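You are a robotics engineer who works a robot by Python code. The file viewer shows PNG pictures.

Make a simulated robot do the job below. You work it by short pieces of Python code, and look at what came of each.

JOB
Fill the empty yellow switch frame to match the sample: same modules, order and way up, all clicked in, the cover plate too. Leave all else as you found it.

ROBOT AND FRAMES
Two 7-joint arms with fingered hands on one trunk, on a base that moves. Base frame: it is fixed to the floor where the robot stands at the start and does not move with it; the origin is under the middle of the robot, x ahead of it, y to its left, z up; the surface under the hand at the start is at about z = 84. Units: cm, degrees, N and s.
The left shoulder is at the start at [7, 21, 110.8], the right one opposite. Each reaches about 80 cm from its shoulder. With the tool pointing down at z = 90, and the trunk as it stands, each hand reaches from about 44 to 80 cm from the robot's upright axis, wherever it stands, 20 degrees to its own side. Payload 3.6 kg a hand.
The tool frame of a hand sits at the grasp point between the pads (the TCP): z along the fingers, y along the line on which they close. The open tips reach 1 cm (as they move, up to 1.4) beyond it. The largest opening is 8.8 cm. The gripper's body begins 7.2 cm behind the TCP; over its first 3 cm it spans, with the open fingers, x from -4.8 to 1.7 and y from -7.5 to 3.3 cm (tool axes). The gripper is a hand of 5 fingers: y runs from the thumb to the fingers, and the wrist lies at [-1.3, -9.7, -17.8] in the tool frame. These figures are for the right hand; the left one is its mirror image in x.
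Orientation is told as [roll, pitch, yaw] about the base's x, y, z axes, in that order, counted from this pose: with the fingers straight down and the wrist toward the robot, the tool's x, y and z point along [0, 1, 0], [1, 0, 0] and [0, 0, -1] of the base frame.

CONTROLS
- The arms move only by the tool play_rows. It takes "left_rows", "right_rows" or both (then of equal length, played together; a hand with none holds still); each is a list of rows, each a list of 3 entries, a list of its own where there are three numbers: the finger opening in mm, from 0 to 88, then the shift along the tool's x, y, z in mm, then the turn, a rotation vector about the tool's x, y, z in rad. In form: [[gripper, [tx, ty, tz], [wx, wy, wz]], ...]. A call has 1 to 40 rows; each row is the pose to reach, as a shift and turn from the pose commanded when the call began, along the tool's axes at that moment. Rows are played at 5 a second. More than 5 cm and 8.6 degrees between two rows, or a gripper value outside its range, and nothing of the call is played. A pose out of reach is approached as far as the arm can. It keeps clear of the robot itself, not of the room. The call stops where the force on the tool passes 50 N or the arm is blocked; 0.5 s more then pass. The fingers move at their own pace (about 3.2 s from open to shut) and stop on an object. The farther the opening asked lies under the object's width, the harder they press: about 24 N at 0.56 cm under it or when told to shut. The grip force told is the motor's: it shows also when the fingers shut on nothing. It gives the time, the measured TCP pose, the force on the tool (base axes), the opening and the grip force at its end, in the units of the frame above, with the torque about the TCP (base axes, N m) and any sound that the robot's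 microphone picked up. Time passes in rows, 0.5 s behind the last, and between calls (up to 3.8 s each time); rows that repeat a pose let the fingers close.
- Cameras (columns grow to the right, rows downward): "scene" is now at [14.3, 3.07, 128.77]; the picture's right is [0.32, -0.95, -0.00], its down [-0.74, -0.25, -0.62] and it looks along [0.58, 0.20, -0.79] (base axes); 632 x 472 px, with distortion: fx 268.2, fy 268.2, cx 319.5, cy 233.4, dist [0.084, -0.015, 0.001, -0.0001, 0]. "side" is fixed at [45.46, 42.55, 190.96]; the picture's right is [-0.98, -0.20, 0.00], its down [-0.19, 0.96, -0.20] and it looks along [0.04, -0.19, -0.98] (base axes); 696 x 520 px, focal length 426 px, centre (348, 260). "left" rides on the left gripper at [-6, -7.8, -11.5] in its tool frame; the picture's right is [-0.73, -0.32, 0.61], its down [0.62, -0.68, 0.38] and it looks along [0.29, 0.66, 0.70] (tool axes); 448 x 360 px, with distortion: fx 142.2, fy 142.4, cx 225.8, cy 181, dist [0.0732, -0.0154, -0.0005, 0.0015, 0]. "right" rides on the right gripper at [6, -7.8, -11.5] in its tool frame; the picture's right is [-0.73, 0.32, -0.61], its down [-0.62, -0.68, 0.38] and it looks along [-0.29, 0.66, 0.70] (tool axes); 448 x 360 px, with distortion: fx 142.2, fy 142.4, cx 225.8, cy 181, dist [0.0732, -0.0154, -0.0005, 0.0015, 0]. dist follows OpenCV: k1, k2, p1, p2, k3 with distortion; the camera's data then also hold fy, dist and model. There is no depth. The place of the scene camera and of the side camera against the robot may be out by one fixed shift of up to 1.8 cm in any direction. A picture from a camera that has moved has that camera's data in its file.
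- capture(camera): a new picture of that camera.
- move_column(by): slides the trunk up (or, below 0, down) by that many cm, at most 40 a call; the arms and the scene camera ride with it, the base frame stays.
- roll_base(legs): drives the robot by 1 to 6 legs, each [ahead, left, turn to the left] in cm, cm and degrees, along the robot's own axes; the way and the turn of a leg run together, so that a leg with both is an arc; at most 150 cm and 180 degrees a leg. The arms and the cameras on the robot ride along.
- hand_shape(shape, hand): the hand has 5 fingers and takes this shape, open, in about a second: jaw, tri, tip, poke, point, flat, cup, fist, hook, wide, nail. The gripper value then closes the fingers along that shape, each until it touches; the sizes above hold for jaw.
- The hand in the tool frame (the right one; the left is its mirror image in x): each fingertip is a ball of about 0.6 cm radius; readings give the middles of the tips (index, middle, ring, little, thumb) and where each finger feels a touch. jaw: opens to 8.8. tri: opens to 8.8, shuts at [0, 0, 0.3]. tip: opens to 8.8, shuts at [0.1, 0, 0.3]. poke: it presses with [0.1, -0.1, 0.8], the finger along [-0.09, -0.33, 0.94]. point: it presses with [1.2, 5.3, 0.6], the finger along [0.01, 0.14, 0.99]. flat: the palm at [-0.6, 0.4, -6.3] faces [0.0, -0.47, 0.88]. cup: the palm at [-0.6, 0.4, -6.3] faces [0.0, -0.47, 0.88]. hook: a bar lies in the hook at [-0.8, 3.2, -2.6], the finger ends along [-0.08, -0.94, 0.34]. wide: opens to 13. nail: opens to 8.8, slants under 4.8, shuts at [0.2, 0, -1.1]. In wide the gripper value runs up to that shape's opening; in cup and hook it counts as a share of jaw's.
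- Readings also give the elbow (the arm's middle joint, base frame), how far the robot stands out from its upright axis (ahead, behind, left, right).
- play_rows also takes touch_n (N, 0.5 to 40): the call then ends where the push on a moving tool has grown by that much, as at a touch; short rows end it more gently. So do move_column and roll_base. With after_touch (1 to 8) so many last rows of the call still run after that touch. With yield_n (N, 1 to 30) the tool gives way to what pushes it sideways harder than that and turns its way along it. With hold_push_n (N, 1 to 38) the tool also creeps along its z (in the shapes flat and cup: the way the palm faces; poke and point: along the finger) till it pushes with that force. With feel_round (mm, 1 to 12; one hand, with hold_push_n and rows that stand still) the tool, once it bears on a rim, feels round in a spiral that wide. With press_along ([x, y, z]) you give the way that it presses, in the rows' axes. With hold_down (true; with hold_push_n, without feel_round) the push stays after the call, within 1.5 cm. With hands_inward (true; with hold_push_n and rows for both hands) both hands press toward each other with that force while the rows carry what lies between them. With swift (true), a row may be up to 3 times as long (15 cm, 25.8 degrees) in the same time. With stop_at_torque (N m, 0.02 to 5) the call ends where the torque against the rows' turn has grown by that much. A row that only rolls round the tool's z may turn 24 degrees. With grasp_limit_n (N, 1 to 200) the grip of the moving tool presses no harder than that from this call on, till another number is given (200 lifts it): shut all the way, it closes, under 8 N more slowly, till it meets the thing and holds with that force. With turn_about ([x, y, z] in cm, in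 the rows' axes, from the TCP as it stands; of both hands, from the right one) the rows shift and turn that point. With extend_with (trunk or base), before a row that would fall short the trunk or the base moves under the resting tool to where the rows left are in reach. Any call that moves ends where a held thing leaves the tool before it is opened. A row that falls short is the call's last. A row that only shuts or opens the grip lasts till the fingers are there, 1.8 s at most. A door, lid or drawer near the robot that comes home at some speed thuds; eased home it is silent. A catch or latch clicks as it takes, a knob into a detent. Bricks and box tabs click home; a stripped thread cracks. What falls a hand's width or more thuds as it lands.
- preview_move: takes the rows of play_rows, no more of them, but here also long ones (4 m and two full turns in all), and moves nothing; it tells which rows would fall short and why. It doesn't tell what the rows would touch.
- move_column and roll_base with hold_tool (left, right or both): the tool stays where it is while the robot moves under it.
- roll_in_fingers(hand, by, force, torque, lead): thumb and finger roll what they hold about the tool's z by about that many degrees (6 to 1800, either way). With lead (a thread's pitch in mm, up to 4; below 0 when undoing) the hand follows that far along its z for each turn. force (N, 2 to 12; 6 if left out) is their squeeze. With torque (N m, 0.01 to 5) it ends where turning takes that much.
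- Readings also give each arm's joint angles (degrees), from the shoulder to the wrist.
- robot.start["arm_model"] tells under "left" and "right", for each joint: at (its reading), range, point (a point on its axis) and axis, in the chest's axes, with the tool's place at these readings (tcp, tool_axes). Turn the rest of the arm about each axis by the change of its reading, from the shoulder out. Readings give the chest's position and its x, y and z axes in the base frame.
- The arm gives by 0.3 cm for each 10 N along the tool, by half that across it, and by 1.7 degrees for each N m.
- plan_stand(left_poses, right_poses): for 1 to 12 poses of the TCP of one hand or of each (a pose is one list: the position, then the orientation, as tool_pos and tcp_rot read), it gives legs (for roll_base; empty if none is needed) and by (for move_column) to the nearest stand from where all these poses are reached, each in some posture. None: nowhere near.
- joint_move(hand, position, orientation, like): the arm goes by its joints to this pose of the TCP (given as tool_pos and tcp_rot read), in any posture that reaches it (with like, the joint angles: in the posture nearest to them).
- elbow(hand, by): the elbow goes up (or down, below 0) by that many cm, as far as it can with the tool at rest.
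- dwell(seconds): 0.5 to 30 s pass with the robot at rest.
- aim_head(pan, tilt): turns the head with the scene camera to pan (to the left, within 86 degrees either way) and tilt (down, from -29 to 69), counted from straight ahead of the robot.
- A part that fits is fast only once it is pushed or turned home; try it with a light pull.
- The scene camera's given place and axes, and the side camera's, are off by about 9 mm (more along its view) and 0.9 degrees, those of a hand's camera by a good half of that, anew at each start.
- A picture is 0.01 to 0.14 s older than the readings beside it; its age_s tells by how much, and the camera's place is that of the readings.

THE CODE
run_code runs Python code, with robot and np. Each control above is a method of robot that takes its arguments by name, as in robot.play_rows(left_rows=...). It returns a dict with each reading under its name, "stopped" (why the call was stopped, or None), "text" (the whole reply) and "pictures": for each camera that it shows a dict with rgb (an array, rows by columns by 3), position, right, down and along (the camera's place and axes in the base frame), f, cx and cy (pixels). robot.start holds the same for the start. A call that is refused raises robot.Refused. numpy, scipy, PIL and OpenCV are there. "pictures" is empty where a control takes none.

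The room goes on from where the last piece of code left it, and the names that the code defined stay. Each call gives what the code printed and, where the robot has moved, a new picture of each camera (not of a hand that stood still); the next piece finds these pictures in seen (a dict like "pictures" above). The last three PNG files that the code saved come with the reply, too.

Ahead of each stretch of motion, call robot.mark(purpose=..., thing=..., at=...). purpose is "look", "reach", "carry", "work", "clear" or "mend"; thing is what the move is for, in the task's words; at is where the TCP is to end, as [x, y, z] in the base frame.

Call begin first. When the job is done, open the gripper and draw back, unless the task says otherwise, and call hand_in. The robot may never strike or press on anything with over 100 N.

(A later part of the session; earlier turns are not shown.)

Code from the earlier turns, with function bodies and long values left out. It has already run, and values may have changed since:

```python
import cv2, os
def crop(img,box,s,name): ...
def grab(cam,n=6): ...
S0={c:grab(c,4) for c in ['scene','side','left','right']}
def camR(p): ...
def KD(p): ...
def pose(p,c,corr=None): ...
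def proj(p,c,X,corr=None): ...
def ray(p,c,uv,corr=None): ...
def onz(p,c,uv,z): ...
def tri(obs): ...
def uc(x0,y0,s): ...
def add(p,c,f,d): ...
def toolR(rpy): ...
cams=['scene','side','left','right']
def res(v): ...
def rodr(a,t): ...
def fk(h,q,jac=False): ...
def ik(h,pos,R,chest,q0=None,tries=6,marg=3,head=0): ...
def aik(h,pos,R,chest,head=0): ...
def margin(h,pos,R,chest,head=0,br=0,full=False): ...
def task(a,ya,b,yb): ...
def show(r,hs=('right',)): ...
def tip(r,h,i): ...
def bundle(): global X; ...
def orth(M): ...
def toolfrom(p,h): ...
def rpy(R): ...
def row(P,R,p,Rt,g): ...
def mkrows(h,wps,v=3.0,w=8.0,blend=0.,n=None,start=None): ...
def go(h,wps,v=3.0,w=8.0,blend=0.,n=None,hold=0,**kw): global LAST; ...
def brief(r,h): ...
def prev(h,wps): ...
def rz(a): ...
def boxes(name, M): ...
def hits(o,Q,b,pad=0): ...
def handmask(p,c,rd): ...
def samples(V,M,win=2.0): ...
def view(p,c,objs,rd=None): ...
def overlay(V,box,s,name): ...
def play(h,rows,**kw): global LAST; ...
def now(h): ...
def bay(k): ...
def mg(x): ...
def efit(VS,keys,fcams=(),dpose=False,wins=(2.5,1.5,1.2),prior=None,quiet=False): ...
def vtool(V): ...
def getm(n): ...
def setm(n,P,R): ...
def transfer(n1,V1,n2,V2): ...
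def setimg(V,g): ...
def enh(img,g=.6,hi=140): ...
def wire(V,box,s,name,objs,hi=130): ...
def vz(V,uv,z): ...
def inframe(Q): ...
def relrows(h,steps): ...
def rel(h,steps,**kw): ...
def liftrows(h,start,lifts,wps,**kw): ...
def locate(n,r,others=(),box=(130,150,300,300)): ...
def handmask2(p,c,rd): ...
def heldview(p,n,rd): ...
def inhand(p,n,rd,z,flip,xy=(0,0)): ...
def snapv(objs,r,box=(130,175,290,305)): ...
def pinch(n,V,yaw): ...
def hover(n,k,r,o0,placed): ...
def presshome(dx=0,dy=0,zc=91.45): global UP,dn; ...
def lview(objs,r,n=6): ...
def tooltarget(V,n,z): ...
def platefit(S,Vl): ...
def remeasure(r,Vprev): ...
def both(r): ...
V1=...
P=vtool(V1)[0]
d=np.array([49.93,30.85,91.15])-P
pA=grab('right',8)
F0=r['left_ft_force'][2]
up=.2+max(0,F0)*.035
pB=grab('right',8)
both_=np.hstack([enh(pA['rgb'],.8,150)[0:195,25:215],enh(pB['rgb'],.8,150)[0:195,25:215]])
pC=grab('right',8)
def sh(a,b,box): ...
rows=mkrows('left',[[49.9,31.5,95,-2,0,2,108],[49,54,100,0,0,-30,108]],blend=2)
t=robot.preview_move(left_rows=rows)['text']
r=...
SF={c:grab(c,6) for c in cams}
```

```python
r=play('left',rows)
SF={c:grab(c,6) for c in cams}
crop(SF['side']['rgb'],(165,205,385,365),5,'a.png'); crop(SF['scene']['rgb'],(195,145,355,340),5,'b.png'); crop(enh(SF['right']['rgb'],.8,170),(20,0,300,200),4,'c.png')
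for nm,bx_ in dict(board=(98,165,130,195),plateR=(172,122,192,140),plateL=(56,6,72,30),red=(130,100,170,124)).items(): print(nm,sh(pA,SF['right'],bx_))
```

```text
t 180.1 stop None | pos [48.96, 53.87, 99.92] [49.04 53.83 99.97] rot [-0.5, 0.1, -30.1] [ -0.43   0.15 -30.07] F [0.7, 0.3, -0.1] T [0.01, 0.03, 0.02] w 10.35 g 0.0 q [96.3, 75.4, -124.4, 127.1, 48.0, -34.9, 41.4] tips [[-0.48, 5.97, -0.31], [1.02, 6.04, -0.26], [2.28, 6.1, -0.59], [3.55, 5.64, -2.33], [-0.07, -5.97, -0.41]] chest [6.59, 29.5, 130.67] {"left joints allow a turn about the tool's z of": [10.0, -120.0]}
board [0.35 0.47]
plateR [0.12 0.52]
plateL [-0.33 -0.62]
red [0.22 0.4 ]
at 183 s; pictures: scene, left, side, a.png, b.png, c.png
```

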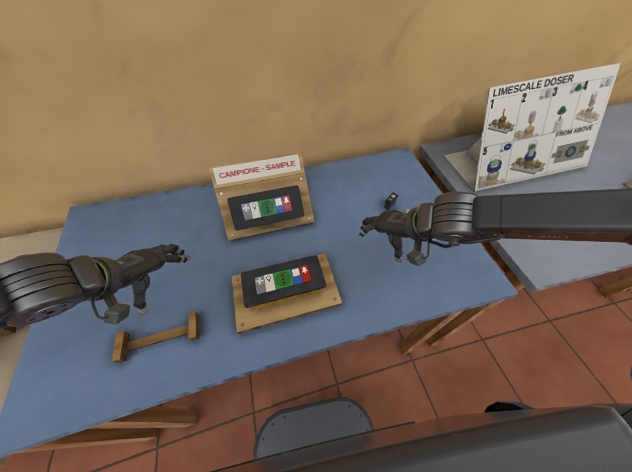

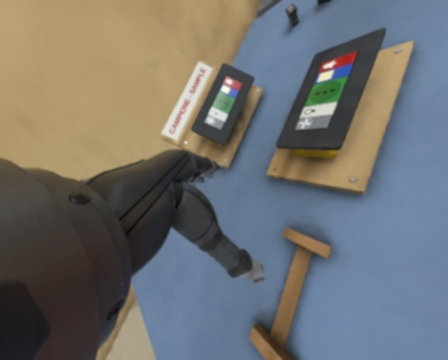

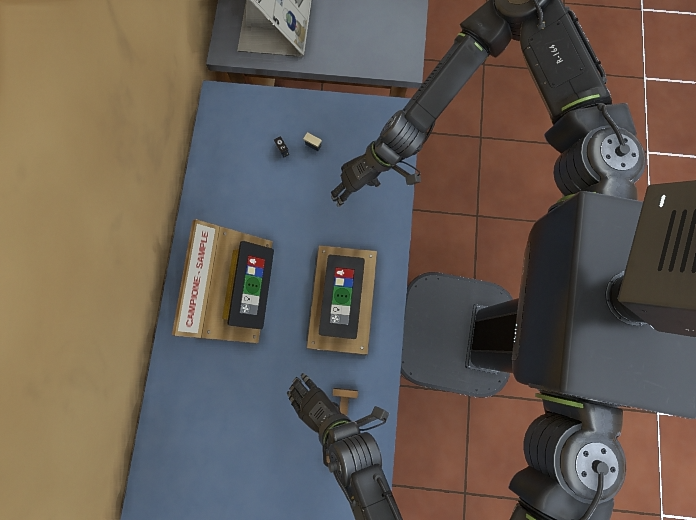

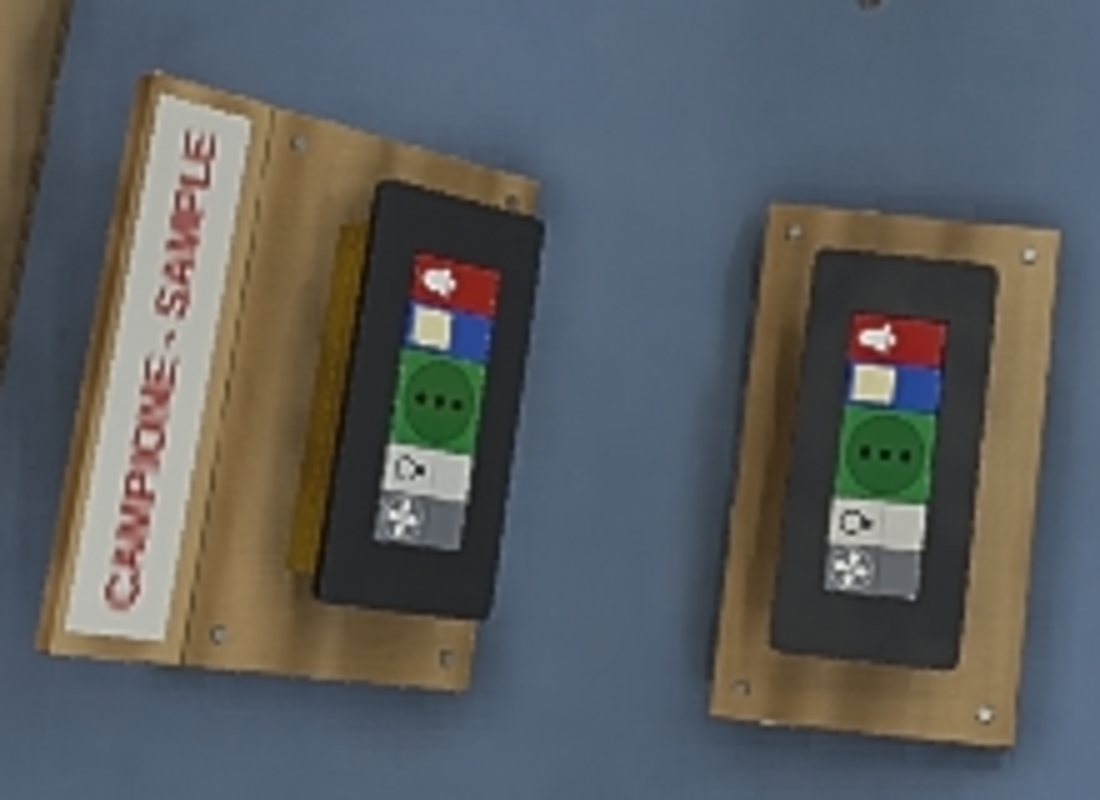

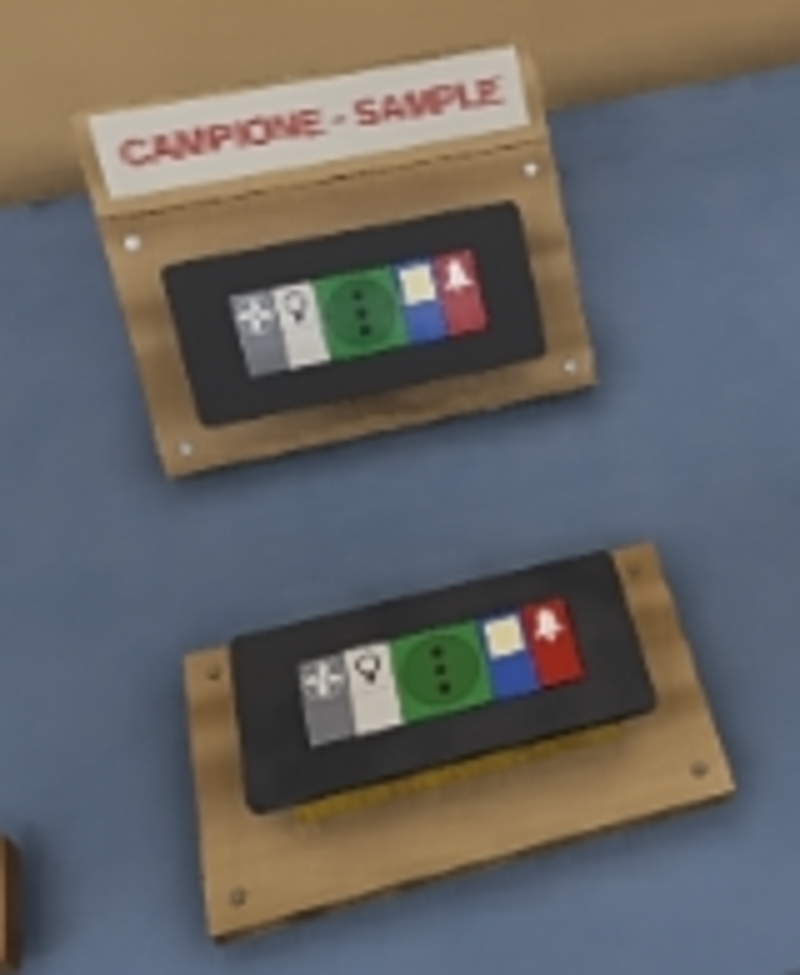

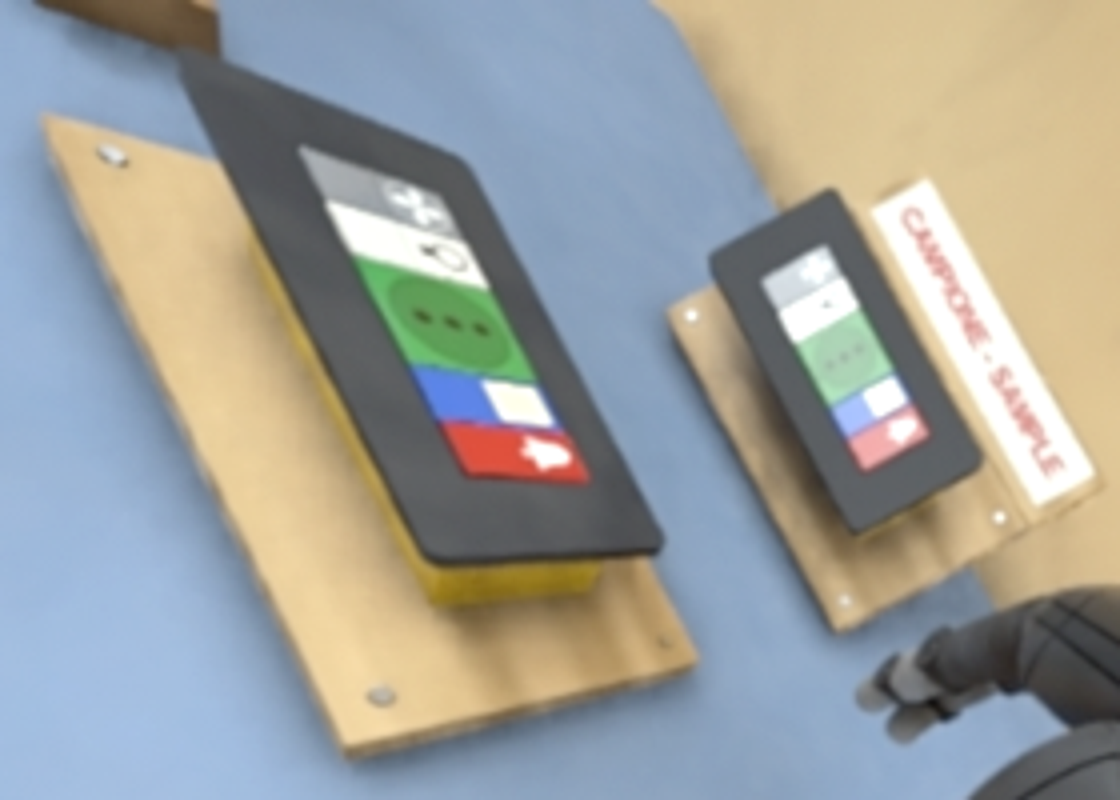

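Request:
hand_in()

```text
Handed in.
```

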